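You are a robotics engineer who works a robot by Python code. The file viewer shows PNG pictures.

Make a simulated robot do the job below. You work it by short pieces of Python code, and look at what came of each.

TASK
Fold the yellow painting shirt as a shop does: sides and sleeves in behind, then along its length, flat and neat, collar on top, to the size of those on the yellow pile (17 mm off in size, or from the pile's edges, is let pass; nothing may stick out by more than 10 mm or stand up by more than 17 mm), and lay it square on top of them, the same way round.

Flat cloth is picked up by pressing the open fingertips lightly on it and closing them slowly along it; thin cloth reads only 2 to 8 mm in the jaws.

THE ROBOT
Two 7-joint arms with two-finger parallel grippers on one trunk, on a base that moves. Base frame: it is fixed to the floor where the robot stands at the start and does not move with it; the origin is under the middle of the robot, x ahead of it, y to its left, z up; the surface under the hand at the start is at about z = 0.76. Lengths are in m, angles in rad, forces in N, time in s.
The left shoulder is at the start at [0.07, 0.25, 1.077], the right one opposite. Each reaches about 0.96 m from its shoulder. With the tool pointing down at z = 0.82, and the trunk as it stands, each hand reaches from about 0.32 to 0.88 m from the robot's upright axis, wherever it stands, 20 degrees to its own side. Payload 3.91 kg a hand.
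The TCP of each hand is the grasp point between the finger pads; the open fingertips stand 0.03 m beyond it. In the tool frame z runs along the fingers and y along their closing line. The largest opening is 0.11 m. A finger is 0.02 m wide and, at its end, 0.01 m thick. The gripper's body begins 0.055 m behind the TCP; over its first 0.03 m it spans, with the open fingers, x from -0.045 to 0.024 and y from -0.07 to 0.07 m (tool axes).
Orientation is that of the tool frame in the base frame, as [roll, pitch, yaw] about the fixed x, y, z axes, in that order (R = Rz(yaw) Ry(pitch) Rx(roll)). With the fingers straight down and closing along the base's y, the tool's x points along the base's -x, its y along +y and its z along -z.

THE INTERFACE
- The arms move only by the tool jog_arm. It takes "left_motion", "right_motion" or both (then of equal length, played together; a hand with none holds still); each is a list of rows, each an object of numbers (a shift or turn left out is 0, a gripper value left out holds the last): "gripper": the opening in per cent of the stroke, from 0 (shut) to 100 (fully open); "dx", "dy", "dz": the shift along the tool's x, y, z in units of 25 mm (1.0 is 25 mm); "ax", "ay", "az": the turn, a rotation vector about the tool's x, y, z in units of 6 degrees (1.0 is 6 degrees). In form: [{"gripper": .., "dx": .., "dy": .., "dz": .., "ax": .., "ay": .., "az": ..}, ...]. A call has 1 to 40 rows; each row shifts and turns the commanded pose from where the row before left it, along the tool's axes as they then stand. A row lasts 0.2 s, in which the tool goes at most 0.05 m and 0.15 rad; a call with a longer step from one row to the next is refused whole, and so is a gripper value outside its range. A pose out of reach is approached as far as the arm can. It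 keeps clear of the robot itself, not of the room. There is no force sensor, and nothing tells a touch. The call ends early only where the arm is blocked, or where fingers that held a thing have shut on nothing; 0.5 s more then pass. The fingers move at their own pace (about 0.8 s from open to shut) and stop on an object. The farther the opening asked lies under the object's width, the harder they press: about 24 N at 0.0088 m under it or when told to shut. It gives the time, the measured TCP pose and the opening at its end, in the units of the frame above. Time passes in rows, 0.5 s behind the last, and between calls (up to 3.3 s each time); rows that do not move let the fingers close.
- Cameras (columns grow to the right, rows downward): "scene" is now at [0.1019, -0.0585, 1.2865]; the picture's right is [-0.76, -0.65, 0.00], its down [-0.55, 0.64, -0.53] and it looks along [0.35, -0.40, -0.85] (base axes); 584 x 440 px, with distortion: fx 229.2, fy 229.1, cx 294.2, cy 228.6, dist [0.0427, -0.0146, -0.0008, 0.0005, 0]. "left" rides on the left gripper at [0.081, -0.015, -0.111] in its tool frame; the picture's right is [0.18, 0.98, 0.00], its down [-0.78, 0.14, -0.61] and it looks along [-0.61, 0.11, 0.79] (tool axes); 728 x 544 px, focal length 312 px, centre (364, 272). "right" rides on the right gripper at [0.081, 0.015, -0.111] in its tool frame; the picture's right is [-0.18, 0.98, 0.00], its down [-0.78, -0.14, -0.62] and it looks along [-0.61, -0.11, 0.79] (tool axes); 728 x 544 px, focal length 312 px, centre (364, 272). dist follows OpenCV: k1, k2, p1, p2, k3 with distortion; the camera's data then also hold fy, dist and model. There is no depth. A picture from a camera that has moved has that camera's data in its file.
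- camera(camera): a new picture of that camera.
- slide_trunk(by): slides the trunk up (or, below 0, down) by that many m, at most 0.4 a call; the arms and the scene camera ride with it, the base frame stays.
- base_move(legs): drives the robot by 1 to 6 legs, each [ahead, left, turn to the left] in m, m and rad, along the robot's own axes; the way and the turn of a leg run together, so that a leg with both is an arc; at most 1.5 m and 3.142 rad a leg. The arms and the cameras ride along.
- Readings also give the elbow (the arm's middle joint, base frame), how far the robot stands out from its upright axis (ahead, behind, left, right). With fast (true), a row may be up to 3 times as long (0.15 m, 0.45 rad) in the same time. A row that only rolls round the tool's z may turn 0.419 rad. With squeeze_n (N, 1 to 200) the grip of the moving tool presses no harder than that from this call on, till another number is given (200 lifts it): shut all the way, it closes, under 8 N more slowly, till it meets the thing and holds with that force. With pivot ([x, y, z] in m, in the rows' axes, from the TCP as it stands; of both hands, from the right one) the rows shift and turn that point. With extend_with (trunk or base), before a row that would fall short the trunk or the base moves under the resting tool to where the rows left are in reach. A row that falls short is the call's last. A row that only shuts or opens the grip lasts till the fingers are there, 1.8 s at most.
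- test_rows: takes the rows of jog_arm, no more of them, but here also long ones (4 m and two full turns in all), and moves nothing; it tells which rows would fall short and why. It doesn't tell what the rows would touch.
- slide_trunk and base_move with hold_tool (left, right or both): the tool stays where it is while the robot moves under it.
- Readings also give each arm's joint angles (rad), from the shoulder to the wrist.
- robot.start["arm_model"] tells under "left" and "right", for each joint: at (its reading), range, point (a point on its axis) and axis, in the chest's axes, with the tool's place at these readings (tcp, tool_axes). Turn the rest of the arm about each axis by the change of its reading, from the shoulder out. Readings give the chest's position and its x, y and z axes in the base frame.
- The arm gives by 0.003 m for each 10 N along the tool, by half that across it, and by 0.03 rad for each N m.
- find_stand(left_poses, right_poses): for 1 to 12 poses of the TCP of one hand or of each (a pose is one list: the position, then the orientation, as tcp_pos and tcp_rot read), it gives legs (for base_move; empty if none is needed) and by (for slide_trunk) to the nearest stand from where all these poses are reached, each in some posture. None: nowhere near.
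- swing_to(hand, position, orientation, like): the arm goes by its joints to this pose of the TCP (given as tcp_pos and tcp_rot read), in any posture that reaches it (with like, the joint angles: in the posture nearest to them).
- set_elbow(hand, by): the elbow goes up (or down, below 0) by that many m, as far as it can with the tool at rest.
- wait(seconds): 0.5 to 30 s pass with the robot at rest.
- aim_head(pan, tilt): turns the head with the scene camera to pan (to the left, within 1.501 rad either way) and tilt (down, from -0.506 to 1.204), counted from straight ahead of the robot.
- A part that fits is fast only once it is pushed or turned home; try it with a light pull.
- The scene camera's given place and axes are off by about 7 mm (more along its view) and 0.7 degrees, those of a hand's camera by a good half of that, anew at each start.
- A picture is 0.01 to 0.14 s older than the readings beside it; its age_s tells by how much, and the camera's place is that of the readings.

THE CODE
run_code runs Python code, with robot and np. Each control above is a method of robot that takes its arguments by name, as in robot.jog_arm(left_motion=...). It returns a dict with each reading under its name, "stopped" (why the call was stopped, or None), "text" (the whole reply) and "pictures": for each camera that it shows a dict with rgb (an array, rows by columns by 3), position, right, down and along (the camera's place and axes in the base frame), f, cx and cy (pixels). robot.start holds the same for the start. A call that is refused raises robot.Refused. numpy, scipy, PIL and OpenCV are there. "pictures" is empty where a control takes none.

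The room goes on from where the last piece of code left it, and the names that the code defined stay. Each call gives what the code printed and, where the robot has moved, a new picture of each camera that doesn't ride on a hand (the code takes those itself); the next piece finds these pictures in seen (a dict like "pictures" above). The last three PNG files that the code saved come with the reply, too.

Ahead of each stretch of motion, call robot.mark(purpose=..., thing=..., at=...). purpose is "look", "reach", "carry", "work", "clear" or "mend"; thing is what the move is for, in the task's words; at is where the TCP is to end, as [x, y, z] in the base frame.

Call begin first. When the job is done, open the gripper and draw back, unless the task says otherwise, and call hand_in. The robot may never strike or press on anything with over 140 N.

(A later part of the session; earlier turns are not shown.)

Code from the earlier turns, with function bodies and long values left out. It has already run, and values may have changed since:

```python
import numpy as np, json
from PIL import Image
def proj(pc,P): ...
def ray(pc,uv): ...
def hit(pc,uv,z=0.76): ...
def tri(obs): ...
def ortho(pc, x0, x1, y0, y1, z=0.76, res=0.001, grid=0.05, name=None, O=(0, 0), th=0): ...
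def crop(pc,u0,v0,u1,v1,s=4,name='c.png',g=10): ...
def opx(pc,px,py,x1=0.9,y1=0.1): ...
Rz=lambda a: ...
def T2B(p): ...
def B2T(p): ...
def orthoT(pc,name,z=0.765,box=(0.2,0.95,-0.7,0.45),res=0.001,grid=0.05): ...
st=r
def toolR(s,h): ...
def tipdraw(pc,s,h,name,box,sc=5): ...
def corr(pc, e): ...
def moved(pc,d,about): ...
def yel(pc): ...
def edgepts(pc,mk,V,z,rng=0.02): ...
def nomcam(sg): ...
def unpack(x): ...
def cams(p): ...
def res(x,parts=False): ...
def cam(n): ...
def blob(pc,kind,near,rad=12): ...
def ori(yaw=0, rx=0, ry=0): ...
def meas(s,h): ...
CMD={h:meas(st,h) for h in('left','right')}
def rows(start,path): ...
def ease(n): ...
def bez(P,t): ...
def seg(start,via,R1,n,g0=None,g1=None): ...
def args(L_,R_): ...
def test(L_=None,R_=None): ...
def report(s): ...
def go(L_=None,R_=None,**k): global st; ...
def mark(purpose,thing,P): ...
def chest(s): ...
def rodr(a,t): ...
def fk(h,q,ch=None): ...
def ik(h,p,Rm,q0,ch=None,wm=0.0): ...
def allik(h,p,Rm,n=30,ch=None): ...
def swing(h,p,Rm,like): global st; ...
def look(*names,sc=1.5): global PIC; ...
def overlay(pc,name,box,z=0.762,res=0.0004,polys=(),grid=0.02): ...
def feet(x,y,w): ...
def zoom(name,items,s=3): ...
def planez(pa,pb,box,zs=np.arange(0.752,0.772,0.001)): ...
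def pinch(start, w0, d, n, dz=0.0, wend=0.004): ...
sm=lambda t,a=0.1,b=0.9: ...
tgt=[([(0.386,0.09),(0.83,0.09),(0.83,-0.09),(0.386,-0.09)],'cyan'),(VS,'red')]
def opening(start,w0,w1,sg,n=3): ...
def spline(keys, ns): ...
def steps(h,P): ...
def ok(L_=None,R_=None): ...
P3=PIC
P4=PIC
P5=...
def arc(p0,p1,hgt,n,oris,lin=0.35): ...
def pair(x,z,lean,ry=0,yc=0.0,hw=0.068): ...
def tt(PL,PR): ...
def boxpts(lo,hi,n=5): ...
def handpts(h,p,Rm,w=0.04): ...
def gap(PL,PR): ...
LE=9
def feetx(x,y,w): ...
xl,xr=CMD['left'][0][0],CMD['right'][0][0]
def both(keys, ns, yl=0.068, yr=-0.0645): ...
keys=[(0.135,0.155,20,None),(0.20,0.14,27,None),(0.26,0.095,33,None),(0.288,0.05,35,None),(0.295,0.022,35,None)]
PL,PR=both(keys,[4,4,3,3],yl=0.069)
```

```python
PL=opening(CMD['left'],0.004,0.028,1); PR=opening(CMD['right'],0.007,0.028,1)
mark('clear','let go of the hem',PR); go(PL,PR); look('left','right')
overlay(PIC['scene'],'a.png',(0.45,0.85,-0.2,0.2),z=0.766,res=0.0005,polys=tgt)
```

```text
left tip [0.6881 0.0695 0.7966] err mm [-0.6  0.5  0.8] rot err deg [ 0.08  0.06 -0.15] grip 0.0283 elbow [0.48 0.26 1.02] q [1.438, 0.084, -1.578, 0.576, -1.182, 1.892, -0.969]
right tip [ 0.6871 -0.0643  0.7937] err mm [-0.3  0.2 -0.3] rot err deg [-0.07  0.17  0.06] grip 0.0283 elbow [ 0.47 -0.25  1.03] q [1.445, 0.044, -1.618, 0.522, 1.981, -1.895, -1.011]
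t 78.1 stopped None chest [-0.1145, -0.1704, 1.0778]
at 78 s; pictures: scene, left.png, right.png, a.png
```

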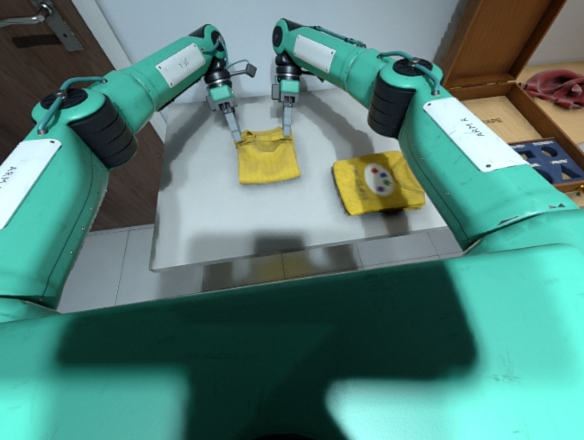

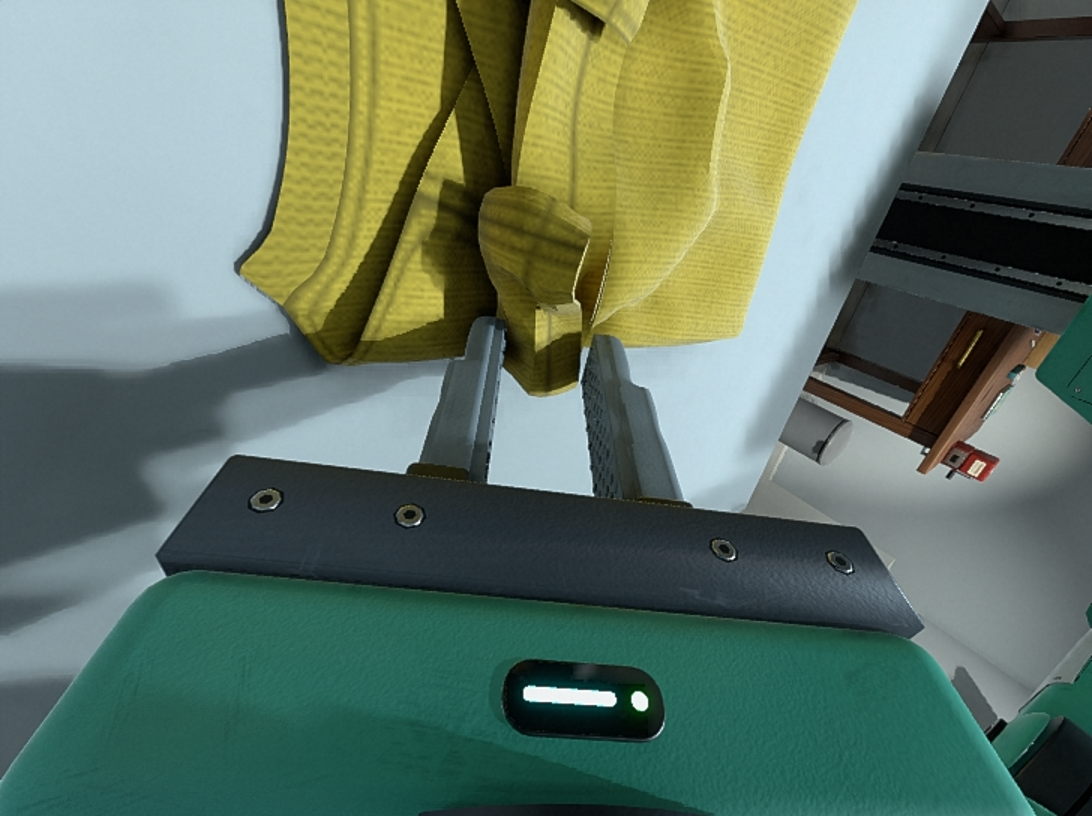

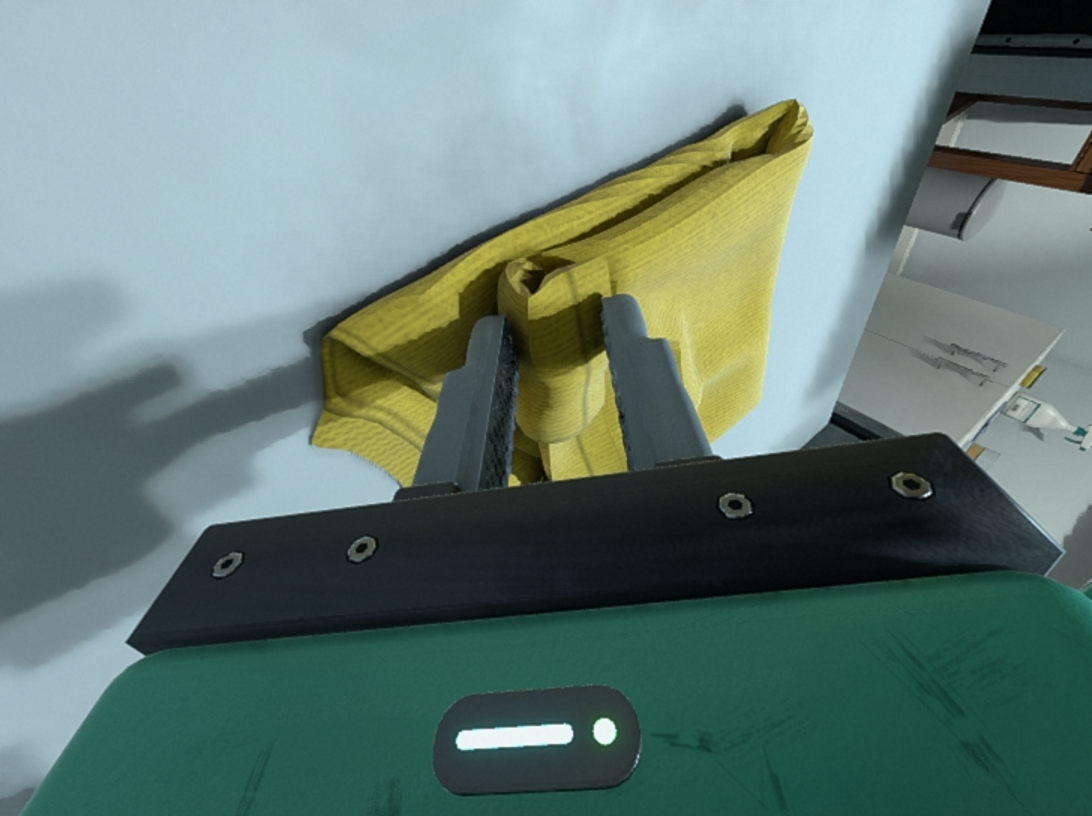

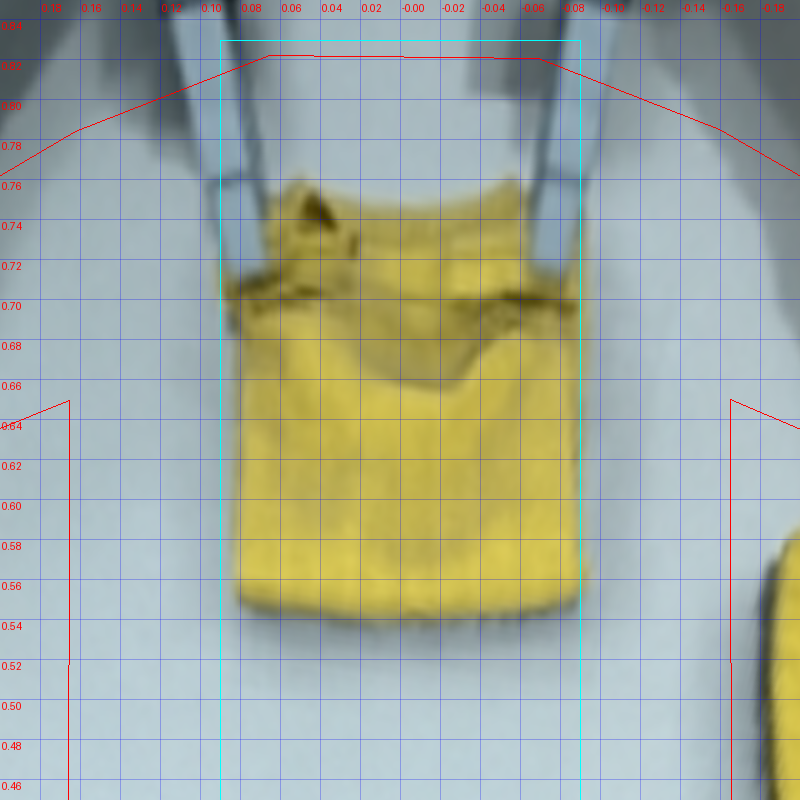

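```python
def kk(h,y,lean,zoff):
    return spline([(CMD[h][0],(90,lean,35),0.028),((0.682,y,0.789+zoff),(90,lean,17),0.055),((0.686,y,0.7795+zoff),(90,lean,0),0.058),((0.73,y*0.96,0.778+zoff),(90,lean,-3),0.052),((0.778,y*0.93,0.7765+zoff),(90,lean,-5),0.05),((0.775,y*0.95,0.81+zoff),(90,lean,-5),0.05),((0.70,y,0.87+zoff),(90,lean,0),0.04)],[3,3,5,5,2,4])
PL=kk('left',0.068,-LE,0.001); PR=kk('right',-0.065,LE,0.0)
print(gap(PL,PR))
if ok(PL,PR):
    mark('clear','brush the hem flat and draw back',PR); go(PL,PR); look('left','right')
    overlay(PIC['scene'],'a.png',(0.45,0.85,-0.2,0.2),z=0.766,res=0.0005,polys=tgt)
```

```text
0.007
[(np.float64(0.031), np.float64(0.118)), (np.float64(0.031), np.float64(0.118))] every row is in reach
left tip [0.6988 0.0691 0.8717] err mm [-1.2  1.1  0.7] rot err deg [ 0.12 -0.09 -0.1 ] grip 0.0406 elbow [0.46 0.39 1.09] q [1.607, 0.403, -1.592, 1.325, -1.449, 1.443, -0.642]
right tip [ 0.6996 -0.0652  0.8699] err mm [-0.4 -0.2 -0.1] rot err deg [ 0.11  0.09 -0.1 ] grip 0.0399 elbow [ 0.45 -0.38  1.1 ] q [1.644, 0.379, -1.658, 1.3, 1.749, -1.405, -0.674]
t 87.3 stopped None chest [-0.115, -0.1703, 1.078]
at 87 s; pictures: scene, left.png, right.png, a.png
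```

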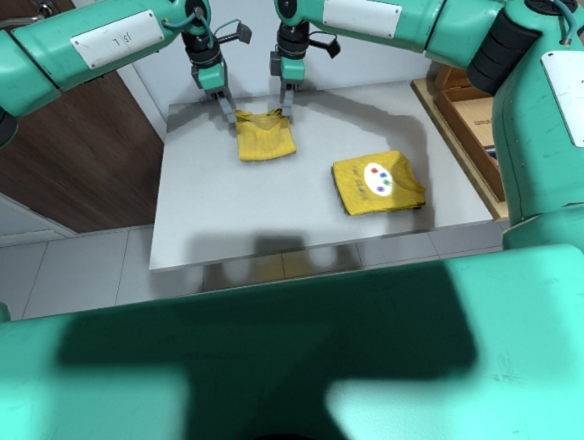

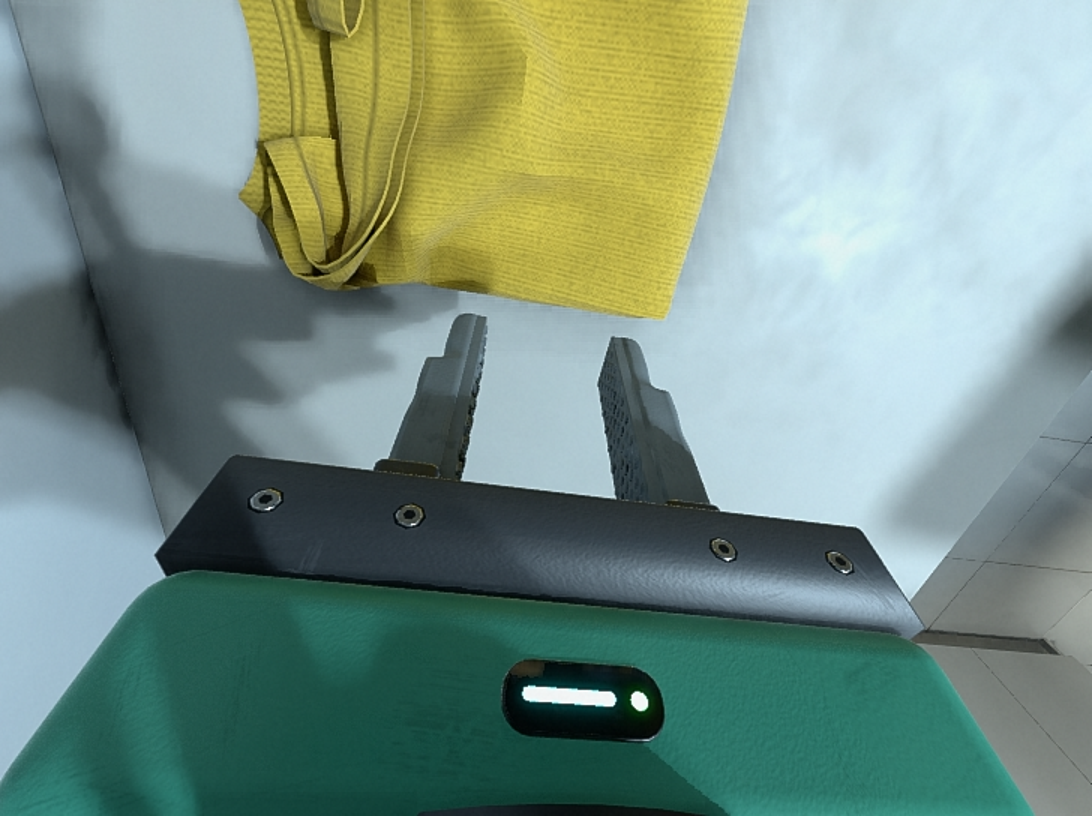

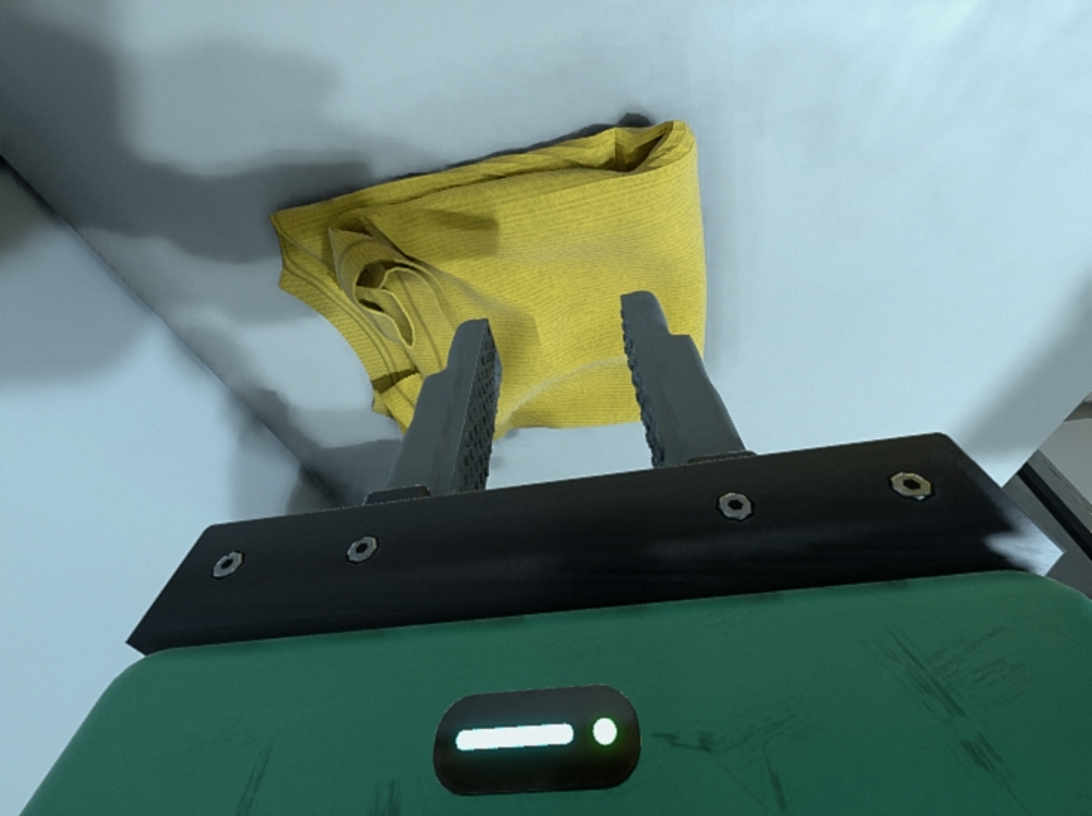

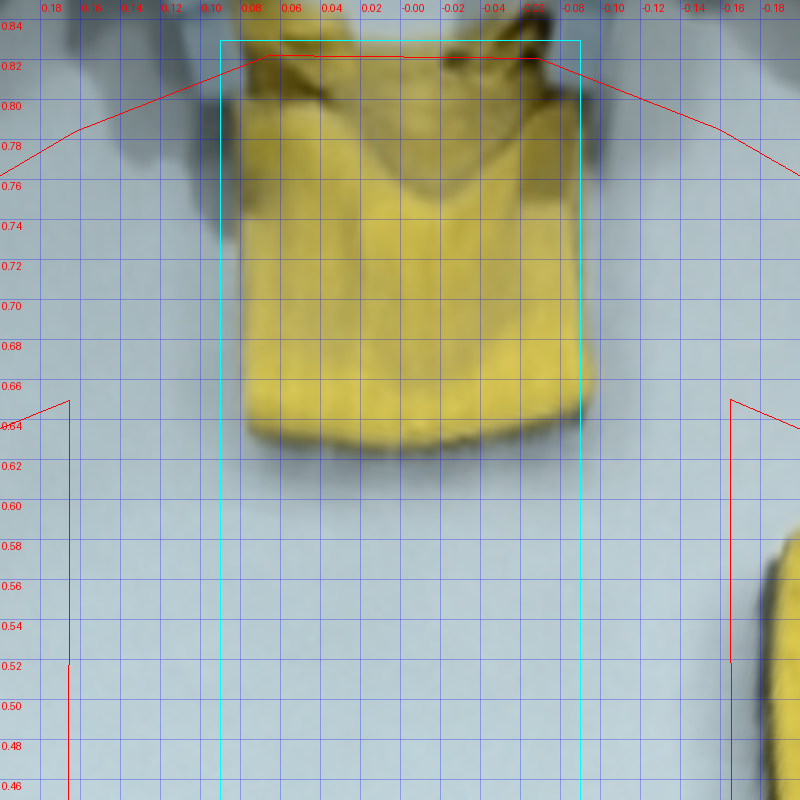

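```python
print(st['text'])
P8=PIC
zoom('a.png',[('left',(140,0,400,220))],5)
zoom('b.png',[('right',(170,70,480,310))],4)
overlay(PIC['left'],'c.png',(0.58,0.9,-0.12,0.12),z=0.768,res=0.0003,polys=tgt)
```

```text
time_s: 87.3
left_tcp_pos: [0.549, -0.3555, 0.9013]
left_tcp_rot: [-3.14, -0.155, -1.942]
left_grip_width: 0.0406
left_joint angles: [1.607, 0.403, -1.592, 1.325, -1.449, 1.443, -0.642]
left_elbow: [0.4378, 0.026, 1.0908]
right_tcp_pos: [0.498, -0.4898, 0.8995]
right_tcp_rot: [3.14, 0.159, -1.942]
right_grip_width: 0.0399
right_joint angles: [1.644, 0.379, -1.658, 1.3, 1.749, -1.405, -0.674]
right_elbow: [0.1541, -0.687, 1.1041]
left joints allow a turn about the tool's z of: [2.269, -3.665]
right joints allow a turn about the tool's z of: [4.014, -2.269]
trunk travel left (down, up): [-0.512, 0.428]
robot x, y, heading: [-0.1275, -0.1677, -0.379]
stands out: [0.75, 0.29, 0.46, 0.46]
chest position: [-0.115, -0.1703, 1.078]
chest axes: [[0.9278, -0.373, -0.005], [0.373, 0.9278, 0.0], [0.0046, -0.0018, 1.0]]
head pan, tilt: [-0.15, 1.1]
at 87 s; pictures: a.png, b.png, c.png
```

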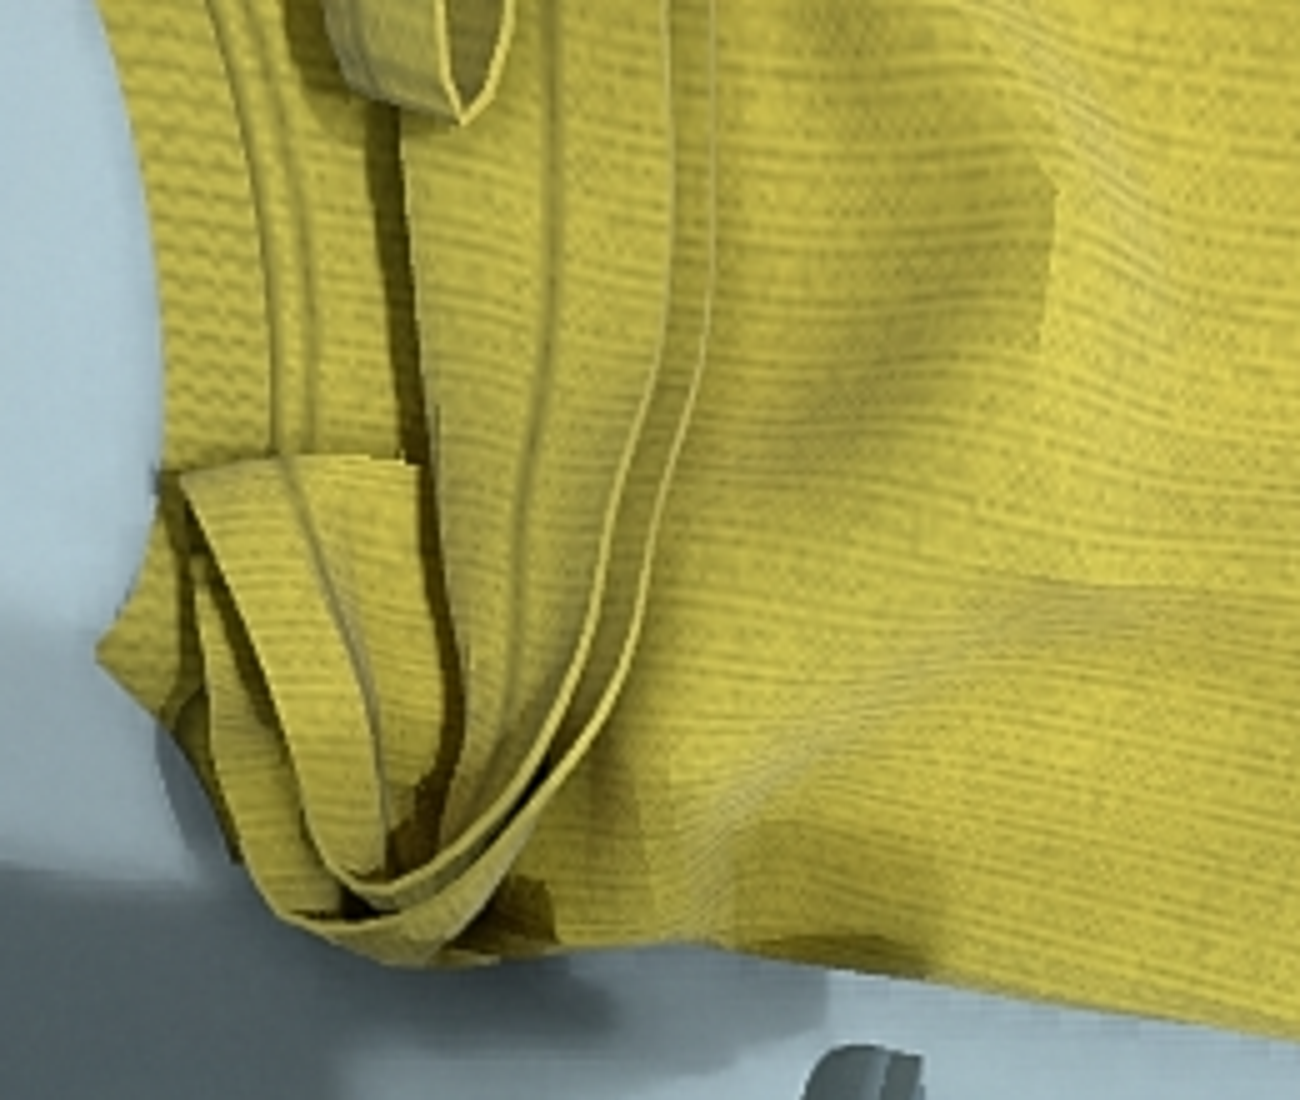

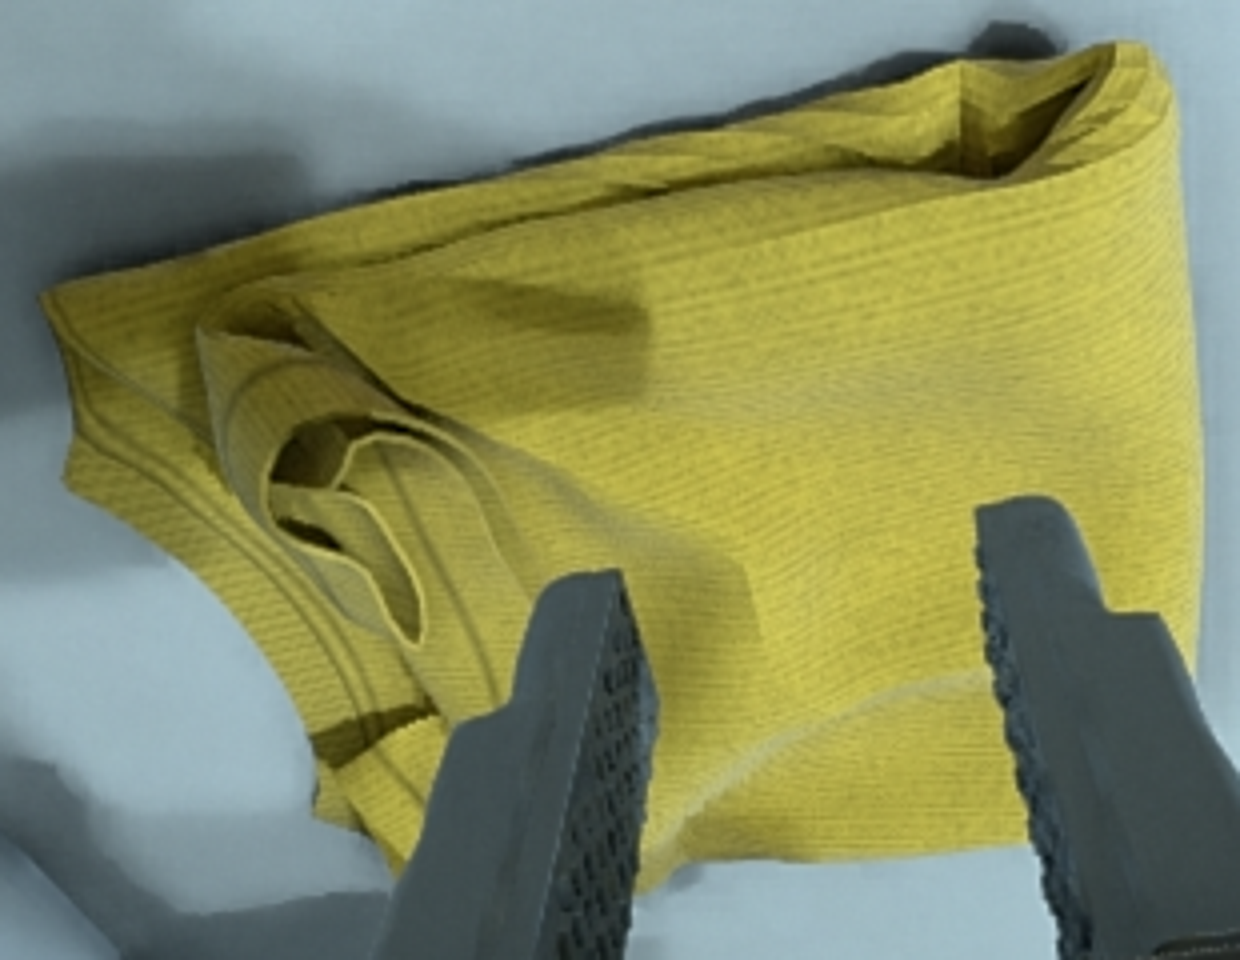

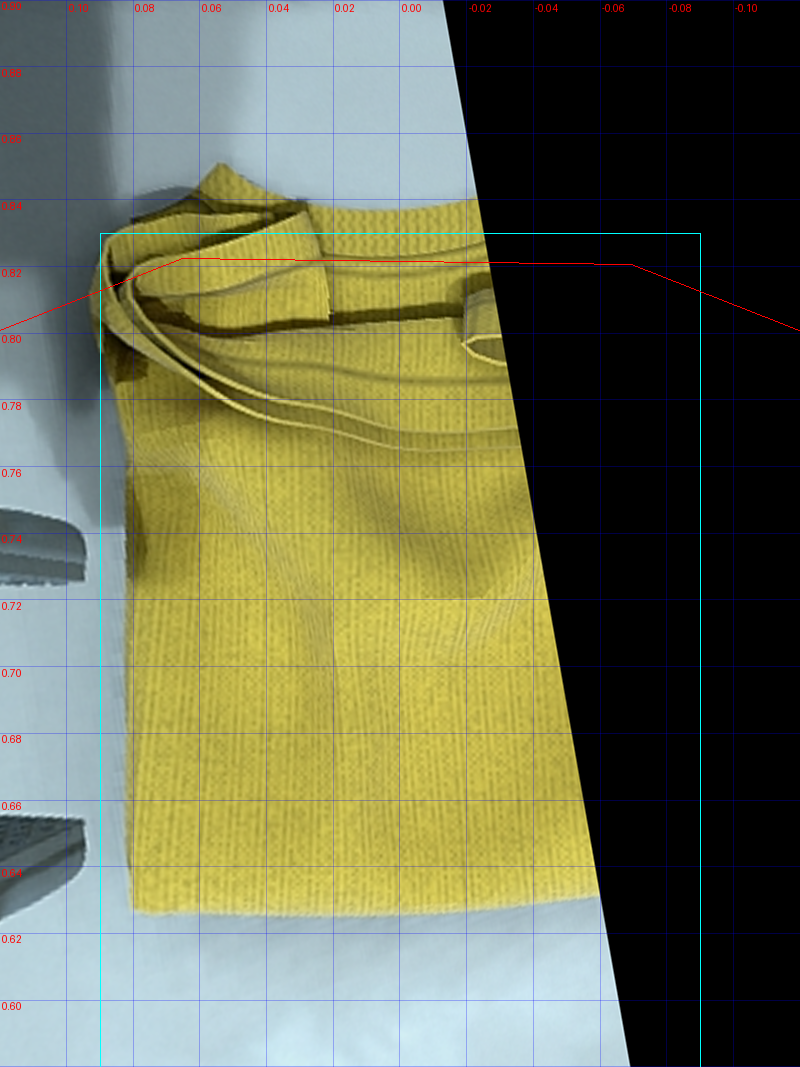

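```python
A=lambda u,v:np.array([140+u/5-.5,v/5-.5]); Bq=lambda u,v:np.array([170+u/4-.5,70+v/4-.5])
l,r_=P8['left'],P8['right']
for nm,a,b in(('R flap seam',A(462,122),Bq(413,646)),('L flap corner',A(183,478),Bq(322,770)),('collar tip L',A(97,655),Bq(314,815)),('L flap root',A(415,463),Bq(440,716))):
    X,e=tri([(l,a),(r_,b)]); print(nm,B2T(X),np.round(e,1))
def oncurve(pa,ua,pb,curve):
    cv=np.array(curve); c=np.concatenate([np.linspace(cv[i],cv[i+1],20) for i in range(len(cv)-1)])
    best=min((tri([(pa,ua),(pb,u)]) for u in c),key=lambda o:sum(o[1])); return B2T(best[0]).round(4),np.round(best[1],1)
edge=[Bq(*p) for p in((380,433),(420,445),(470,490),(500,550),(530,600),(560,660))]
for v in(0,60,150): print('hem inner',oncurve(l,A(668,v),r_,edge))
edge=[Bq(*p) for p in((385,445),(410,510),(445,580),(480,650),(500,710))]
for v in(0,150,300): print('stitch',oncurve(l,A(550,v),r_,edge))
for z in(0.775,0.785,0.795,0.805): print(z,[B2T(hit(r_,Bq(*p),z)).round(3) for p in((200,330),(265,480),(370,412),(1130,42),(1170,120))])
crop(P8['scene'],225,95,310,170,12,'c.png')
```

```text
R flap seam [ 0.7856 -0.0147  0.7954] [4.8 3.1]
L flap corner [0.8289 0.0281 0.7787] [3.7 2.3]
collar tip L [0.8483 0.0545 0.7658] [5.7 3.5]
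L flap root [0.799  0.0215 0.7742] [5.3 3.5]
hem inner (array([ 0.7713, -0.0351,  0.7693]), array([0.1, 0.1]))
hem inner (array([ 0.7725, -0.0301,  0.7637]), array([0.2, 0.1]))
hem inner (array([ 0.7735, -0.0216,  0.7572]), array([0., 0.]))
stitch (array([ 0.7894, -0.0353,  0.753 ]), array([1.5, 1.1]))
stitch (array([ 0.7922, -0.0201,  0.7465]), array([0., 0.]))
stitch (array([ 0.7924, -0.0024,  0.7462]), array([0., 0.]))
0.775 [array([ 0.801, -0.074,  0.775]), array([ 0.805, -0.044,  0.775]), array([ 0.779, -0.053,  0.775]), array([ 0.642, -0.087,  0.775]), array([ 0.635, -0.075,  0.775])]
0.785 [array([ 0.796, -0.078,  0.785]), array([ 0.799, -0.049,  0.785]), array([ 0.775, -0.058,  0.785]), array([ 0.644, -0.091,  0.785]), array([ 0.638, -0.079,  0.785])]
0.795 [array([ 0.791, -0.082,  0.795]), array([ 0.794, -0.055,  0.795]), array([ 0.77 , -0.063,  0.795]), array([ 0.646, -0.094,  0.795]), array([ 0.64 , -0.083,  0.795])]
0.805 [array([ 0.785, -0.085,  0.805]), array([ 0.788, -0.06 ,  0.805]), array([ 0.766, -0.068,  0.805]), array([ 0.648, -0.097,  0.805]), array([ 0.643, -0.086,  0.805])]
at 87 s; pictures: c.png
```

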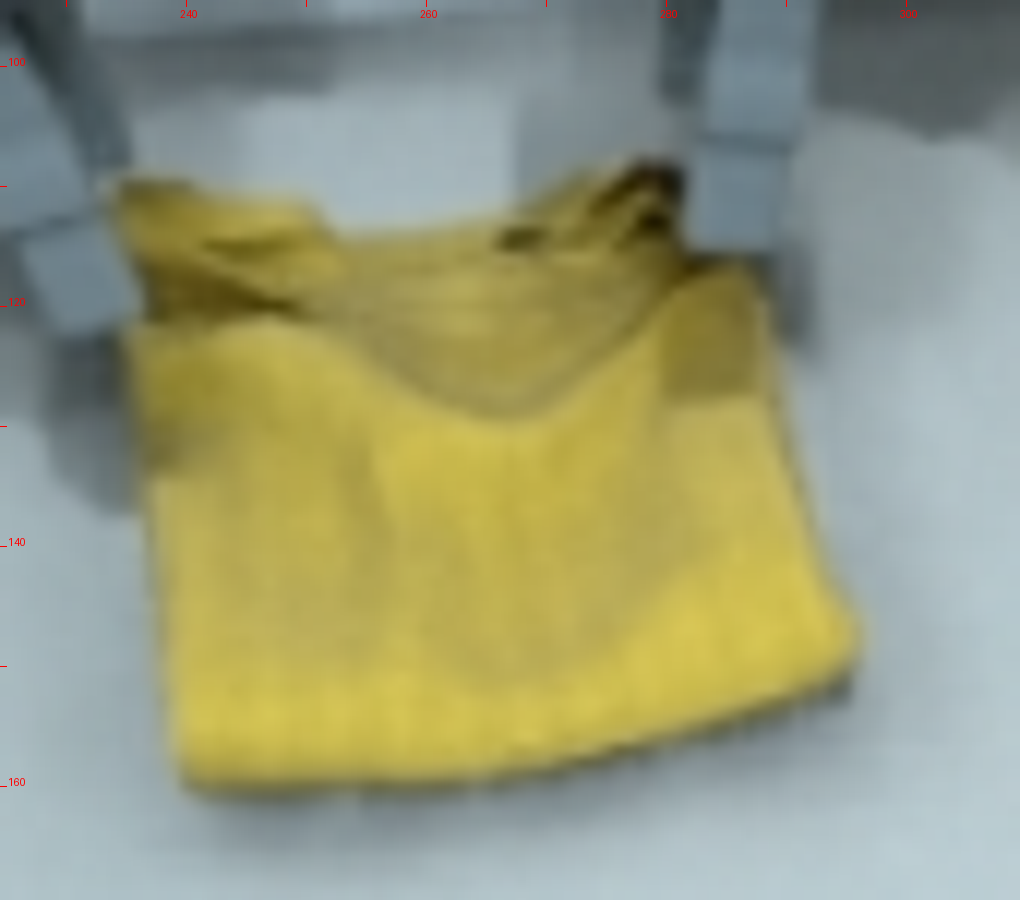

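```python
def spread(h,y,lean,zc):
    xn=0.722; P=[]
    def pose(w,dz=0):
        s=w+0.01; ry=-np.degrees(np.arcsin(min(0.0035/s,0.12))); Rm=ori(90,lean,ry)
        return (np.array([xn,y,zc+dz])-Rm[:,1]*s/2,Rm,w)
    a=pose(0.012)
    P=seg(CMD[h],[a[0]+[0,0,0.06],a[0]+[0,0,0.02],a[0]],a[1],8,g1=0.012)+[a]
    P+=[pose(w) for w in np.linspace(0.012,0.106,13)[1:]]
    b=P[-1]; P+=[b]+seg((b[0],b[1]),[b[0]+[0,0,0.04],(0.70,np.sign(y)*0.066,0.86)],ori(90,np.sign(lean)*LE,0),7)
    return P
PL=spread('left',0.05,-17,0.7725); PR=spread('right',-0.047,17,0.771)
print(gap(PL,PR))
if ok(PL,PR) and gap(PL,PR)>0.008:
    mark('mend','smooth the rolled hem flat',PR[:22]); go(PL[:22],PR[:22]); look('left','right')
    restL,restR=PL[22:],PR[22:]
```

```text
0.007
[(np.float64(0.024), np.float64(0.029)), (np.float64(0.024), np.float64(0.029))] every row is in reach
at 87 s; pictures: scene
```

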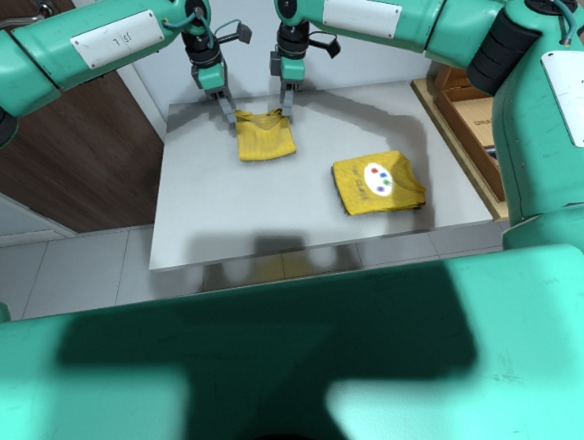

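```python
PL=spread('left',0.05,-18.5,0.7725); PR=spread('right',-0.047,18.5,0.771)
print(gap(PL,PR))
if ok(PL,PR):
    mark('mend','smooth the rolled hem flat',PR[:22]); go(PL[:22],PR[:22]); look('left','right')
    restL,restR=PL[22:],PR[22:]
```

```text
0.009
[(np.float64(0.024), np.float64(0.032)), (np.float64(0.024), np.float64(0.032))] every row is in reach
left tip [0.7791 0.0508 0.7769] err mm [-0.9  0.8  2.6] rot err deg [-0.02 -0.1  -0.07] grip 0.1039 elbow [0.47 0.34 1.02] q [1.429, 0.267, -1.536, 0.93, -1.438, 1.262, -0.946]
right tip [ 0.7795 -0.047   0.7753] err mm [-0.5 -0.   2.6] rot err deg [0.3  0.4  0.02] grip 0.106 elbow [ 0.46 -0.32  1.03] q [1.447, 0.232, -1.581, 0.883, 1.761, -1.251, -0.988]
t 92.7 stopped None chest [-0.1157, -0.1703, 1.0763]
at 93 s; pictures: scene, left.png, right.png
```

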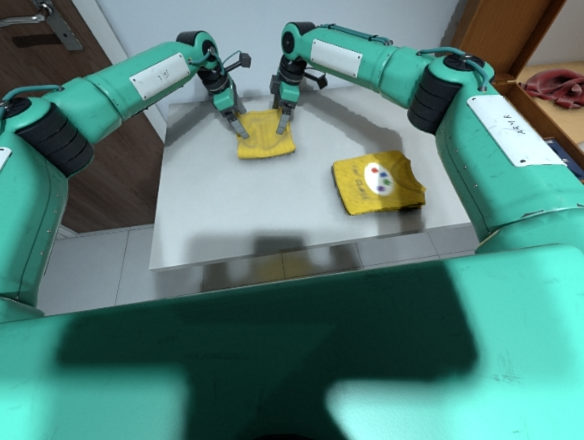

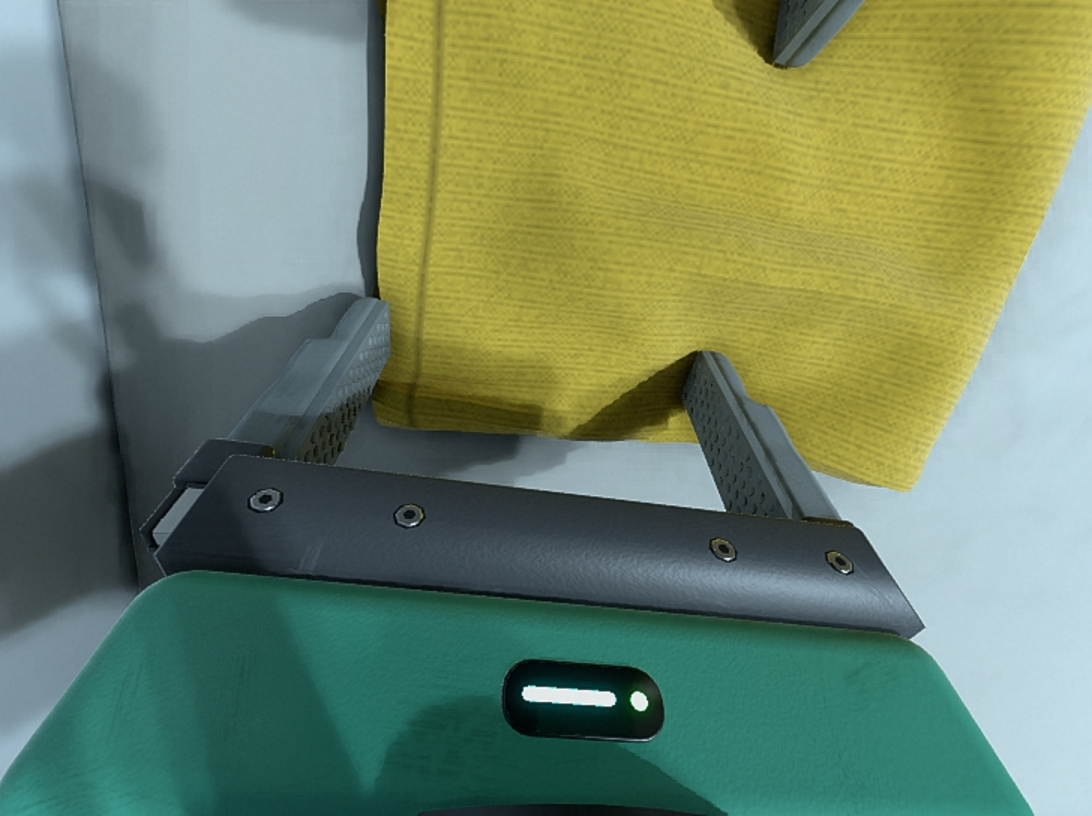

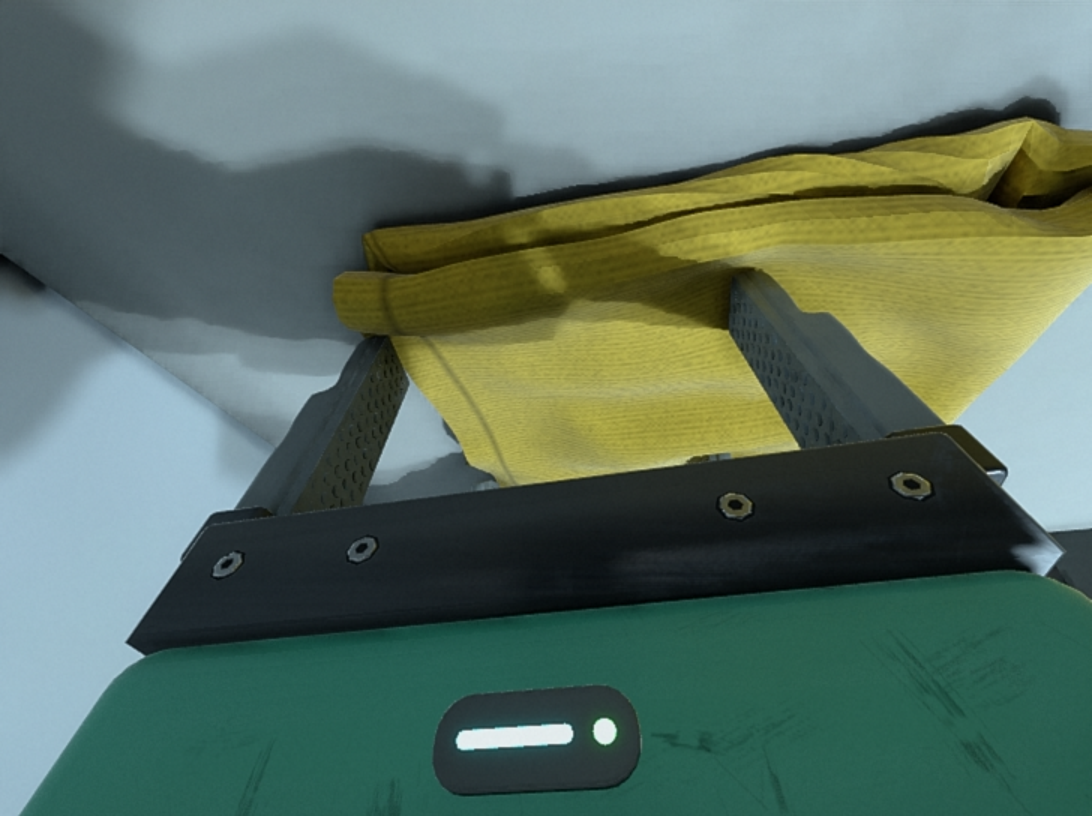

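```python
PL=seg(CMD['left'],[CMD['left'][0]+[0,0,0.06],(0.68,0.066,0.86)],ori(90,-LE,0),7); PR=seg(CMD['right'],[CMD['right'][0]+[0,0,0.06],(0.68,-0.068,0.86)],ori(90,LE,0),7)
for P in(PL,PR):
    for i in range(3,7): P[i]=(P[i][0],P[i][1],0.05)
if ok(PL,PR):
    mark('reach','folded end of the yellow painting shirt',PR); go(PL,PR); look('right'); P9=PIC
    overlay(PIC['left'],'a.png',(0.58,0.9,-0.12,0.12),z=0.770,res=0.0003,polys=tgt)
    overlay(PIC['scene'],'b.png',(0.58,0.9,-0.12,0.12),z=0.768,res=0.0004,polys=tgt)
```

```text
[(np.float64(0.027), np.float64(0.031)), (np.float64(0.027), np.float64(0.031))] every row is in reach
left tip [0.6801 0.067  0.8609] err mm [0.1 1.  0.9] rot err deg [ 0.18 -0.09  0.19] grip 0.05 elbow [0.45 0.4  1.08] q [1.588, 0.429, -1.585, 1.407, -1.477, 1.433, -0.585]
right tip [ 0.6802 -0.0682  0.8606] err mm [ 0.2 -0.2  0.6] rot err deg [-0.12 -0.09 -0.07] grip 0.05 elbow [ 0.45 -0.39  1.1 ] q [1.635, 0.417, -1.663, 1.391, 1.726, -1.388, -0.623]
t 96.5 stopped None chest [-0.115, -0.1704, 1.0768]
at 96 s; pictures: scene, right.png, a.png, b.png
```

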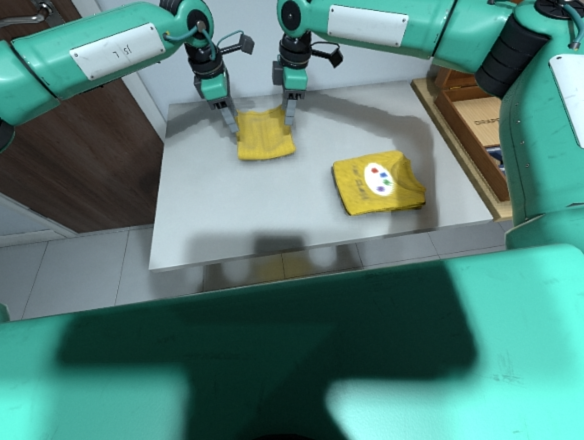

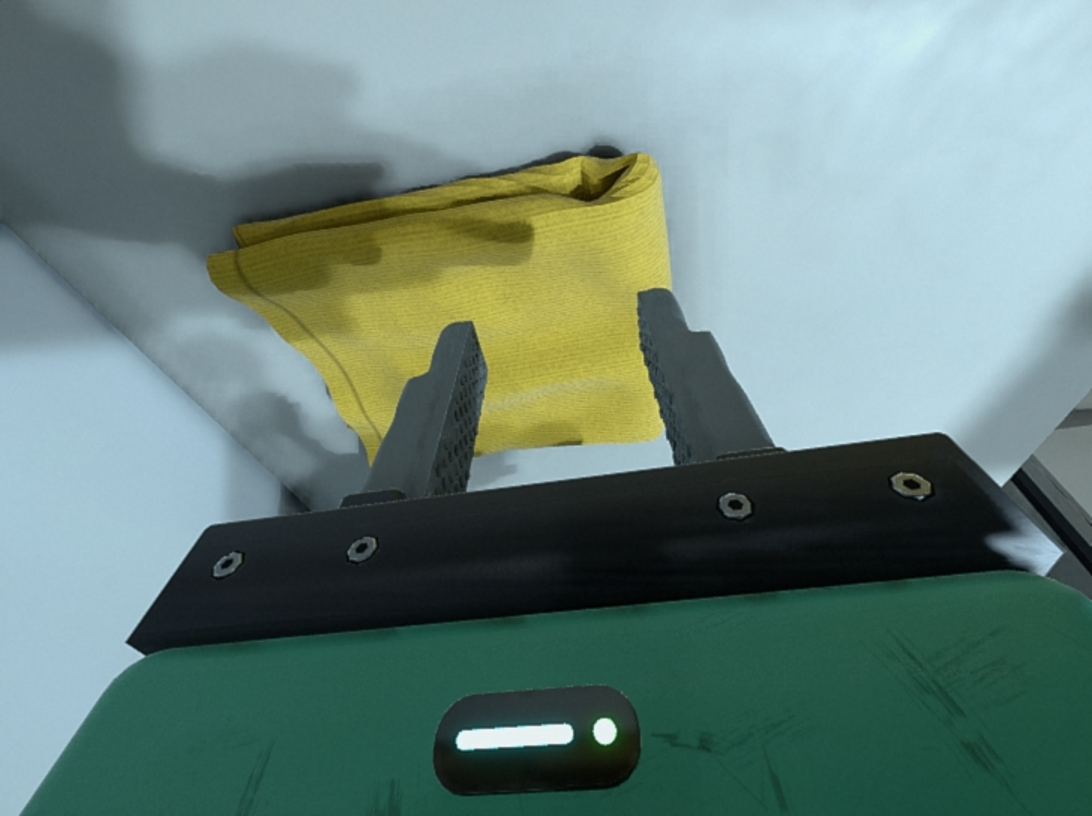

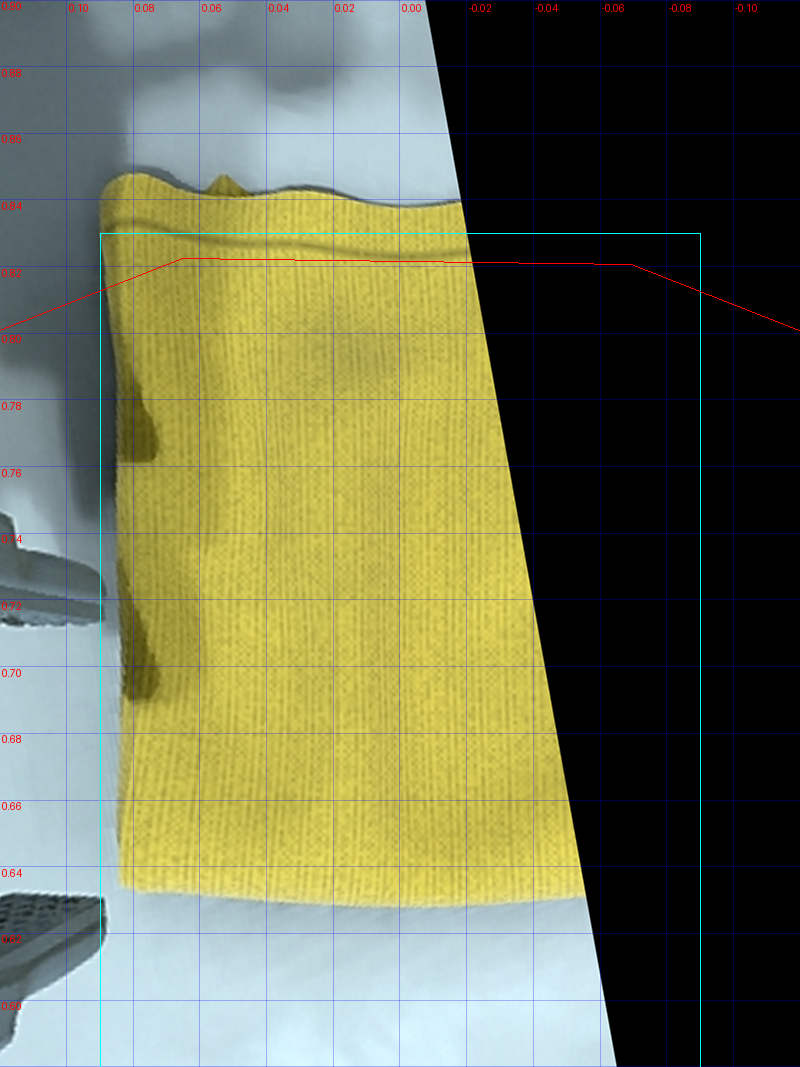

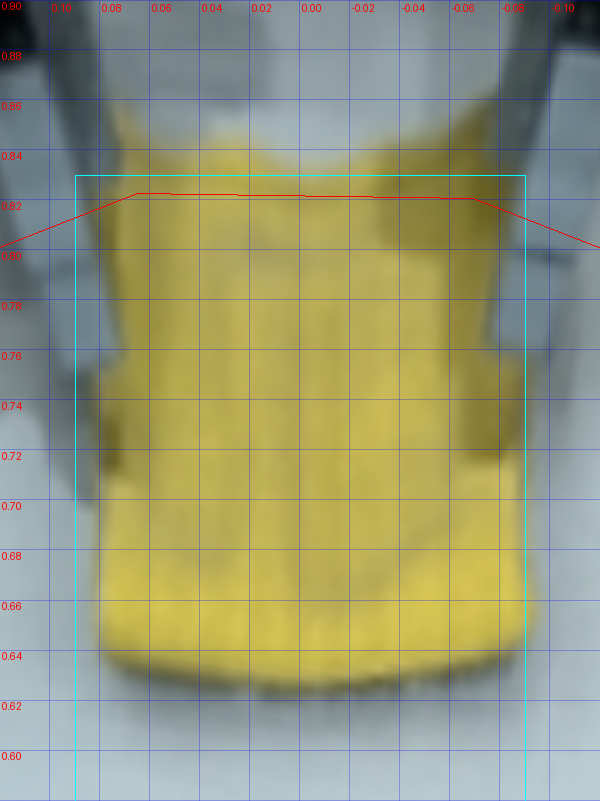

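```python
overlay(P9['right'],'a.png',(0.58,0.9,-0.13,0.12),z=0.770,res=0.0004,polys=tgt)
bx=(0.36,0.60,-0.43,-0.15)
for k,pc in(('p3',P3['right']),('p4',P4['right']),('s9',P9['scene']),('l5',P5['left'])): overlay(pc,k+'.png',bx,z=0.795,res=0.0005)
im=[np.array(Image.open(k+'.png')) for k in('p3','p4','s9','l5')]
Image.fromarray(np.concatenate([np.concatenate(im[:2],1),np.concatenate(im[2:],1)],0)).save('b.png')
HW=0.063; LE=10
def duo(M,psi,ry,g=None,dl=(0,0,0),dr=(0,0,0)):
    Q=Rz(np.radians(psi)); M=np.array(M,float)
    return (M+Q@[0,HW,0]+dl,Q@ori(90,-LE,ry),g),(M-Q@[0,HW,0]+dr,Q@ori(90,LE,ry),g)
way=[((0.66,0,0.772),0,-18),((0.66,-0.01,0.9),0,-10),((0.64,-0.08,1.0),20,0),((0.56,-0.25,1.02),60,15),((0.48,-0.39,1.01),92,35),((0.478,-0.35,0.965),92,40),((0.476,-0.275,0.91),92,45),((0.475,-0.225,0.855),92,45),((0.474,-0.2,0.815),92,45),((0.474,-0.12,0.83),92,20)]
P=[duo(*w) for w in way]; print(tt([a for a,b in P],[b for a,b in P]))
CH=chest(st)
for h,i in(('left',0),('right',1)):
    q=st[h+'_joint angles']
    for p_ in P:
        q,e,m=ik(h,p_[i][0],p_[i][1],q,wm=0.2); print(h,p_[i][0].round(2),q.round(2),round(e,4),round(m,2),fk(h,q)[2][3].round(2),fk(h,q)[2][5].round(2))
```

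```text
every row is in reach
left [0.66 0.06 0.77] [ 1.45  0.52 -1.66  1.69 -1.94  1.17 -0.34] 0.0 0.83 [0.44 0.43 1.03] [0.59 0.1  0.98]
left [0.66 0.05 0.9 ] [ 1.69  0.47 -1.64  1.6  -1.55  1.33 -0.44] 0.0 0.68 [0.45 0.42 1.12] [0.62 0.09 1.11]
left [ 0.62 -0.02  1.  ] [ 1.9   0.3  -1.66  1.49 -1.26  1.43 -0.03] 0.0 0.58 [0.45 0.35 1.2 ] [0.61 0.02 1.22]
left [ 0.51 -0.22  1.02] [ 1.92 -0.04 -1.58  1.45 -1.22  1.28  1.  ] 0.0 0.36 [0.46 0.22 1.21] [ 0.5  -0.15  1.23]
left [ 0.42 -0.39  1.01] [ 1.92 -0.35 -1.56  1.41 -1.6   0.98  1.98] 0.0 0.05 [0.43 0.1  1.2 ] [ 0.37 -0.27  1.19]
left [ 0.42 -0.35  0.96] [ 1.72 -0.22 -1.54  1.63 -1.89  0.99  2.11] 0.0 0.18 [0.46 0.14 1.13] [ 0.37 -0.21  1.13]
left [ 0.41 -0.28  0.91] [ 1.39 -0.02 -1.47  1.91 -2.2   1.09  2.11] 0.0 0.38 [0.48 0.23 1.01] [ 0.37 -0.13  1.06]
left [ 0.41 -0.23  0.86] [ 1.18  0.11 -1.44  2.02 -2.33  1.14  2.01] 0.0 0.49 [0.45 0.28 0.93] [ 0.37 -0.08  1.01]
left [ 0.41 -0.2   0.82] [ 1.04  0.18 -1.42  2.05 -2.41  1.14  1.93] 0.0 0.45 [0.43 0.3  0.88] [ 0.37 -0.05  0.97]
left [ 0.41 -0.12  0.83] [ 1.5   0.18 -1.64  2.09 -1.97  1.29  2.04] 0.0 0.43 [0.48 0.3  1.05] [ 0.37 -0.05  1.03]
right [ 0.66 -0.06  0.77] [ 1.35  0.52 -1.52  1.68  1.15 -1.24 -0.42] 0.0 0.77 [ 0.42 -0.43  1.  ] [ 0.59 -0.1   0.98]
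right [ 0.66 -0.07  0.9 ] [ 1.61  0.52 -1.52  1.61  1.53 -1.4  -0.5 ] 0.0 0.61 [ 0.43 -0.43  1.09] [ 0.62 -0.11  1.11]
right [ 0.66 -0.14  1.  ] [ 1.81  0.54 -1.59  1.39  1.91 -1.63 -1.06] 0.0 0.38 [ 0.42 -0.44  1.16] [ 0.67 -0.18  1.22]
right [ 0.61 -0.28  1.02] [ 2.02  0.64 -1.9   1.39  2.   -1.89 -1.91] 0.0 0.11 [ 0.38 -0.47  1.22] [ 0.68 -0.25  1.23]
right [ 0.54 -0.39  1.01] [ 2.22  0.79 -2.15  1.79  1.68 -1.95 -2.33] 0.0 0.06 [ 0.31 -0.52  1.25] [ 0.58 -0.26  1.19]
right [ 0.54 -0.35  0.96] [ 2.14  0.67 -2.19  1.83  1.68 -1.91 -2.17] 0.0 0.1 [ 0.35 -0.48  1.24] [ 0.57 -0.21  1.13]
right [ 0.54 -0.27  0.91] [ 2.03  0.45 -2.22  1.8   1.73 -1.87 -1.97] 0.0 0.14 [ 0.41 -0.41  1.23] [ 0.57 -0.12  1.06]
right [ 0.54 -0.22  0.86] [ 1.91  0.34 -2.19  1.74  1.73 -1.83 -1.87] 0.0 0.18 [ 0.44 -0.36  1.19] [ 0.57 -0.07  1.01]
right [ 0.54 -0.2   0.82] [ 1.81  0.28 -2.18  1.68  1.7  -1.82 -1.83] 0.0 0.19 [ 0.46 -0.34  1.16] [ 0.57 -0.04  0.97]
right [ 0.54 -0.12  0.83] [ 1.75  0.38 -1.91  1.71  1.76 -1.66 -1.88] 0.0 0.34 [ 0.45 -0.38  1.14] [ 0.57 -0.04  1.03]
at 96 s; pictures: scene, s9.png, l5.png, b.png
```

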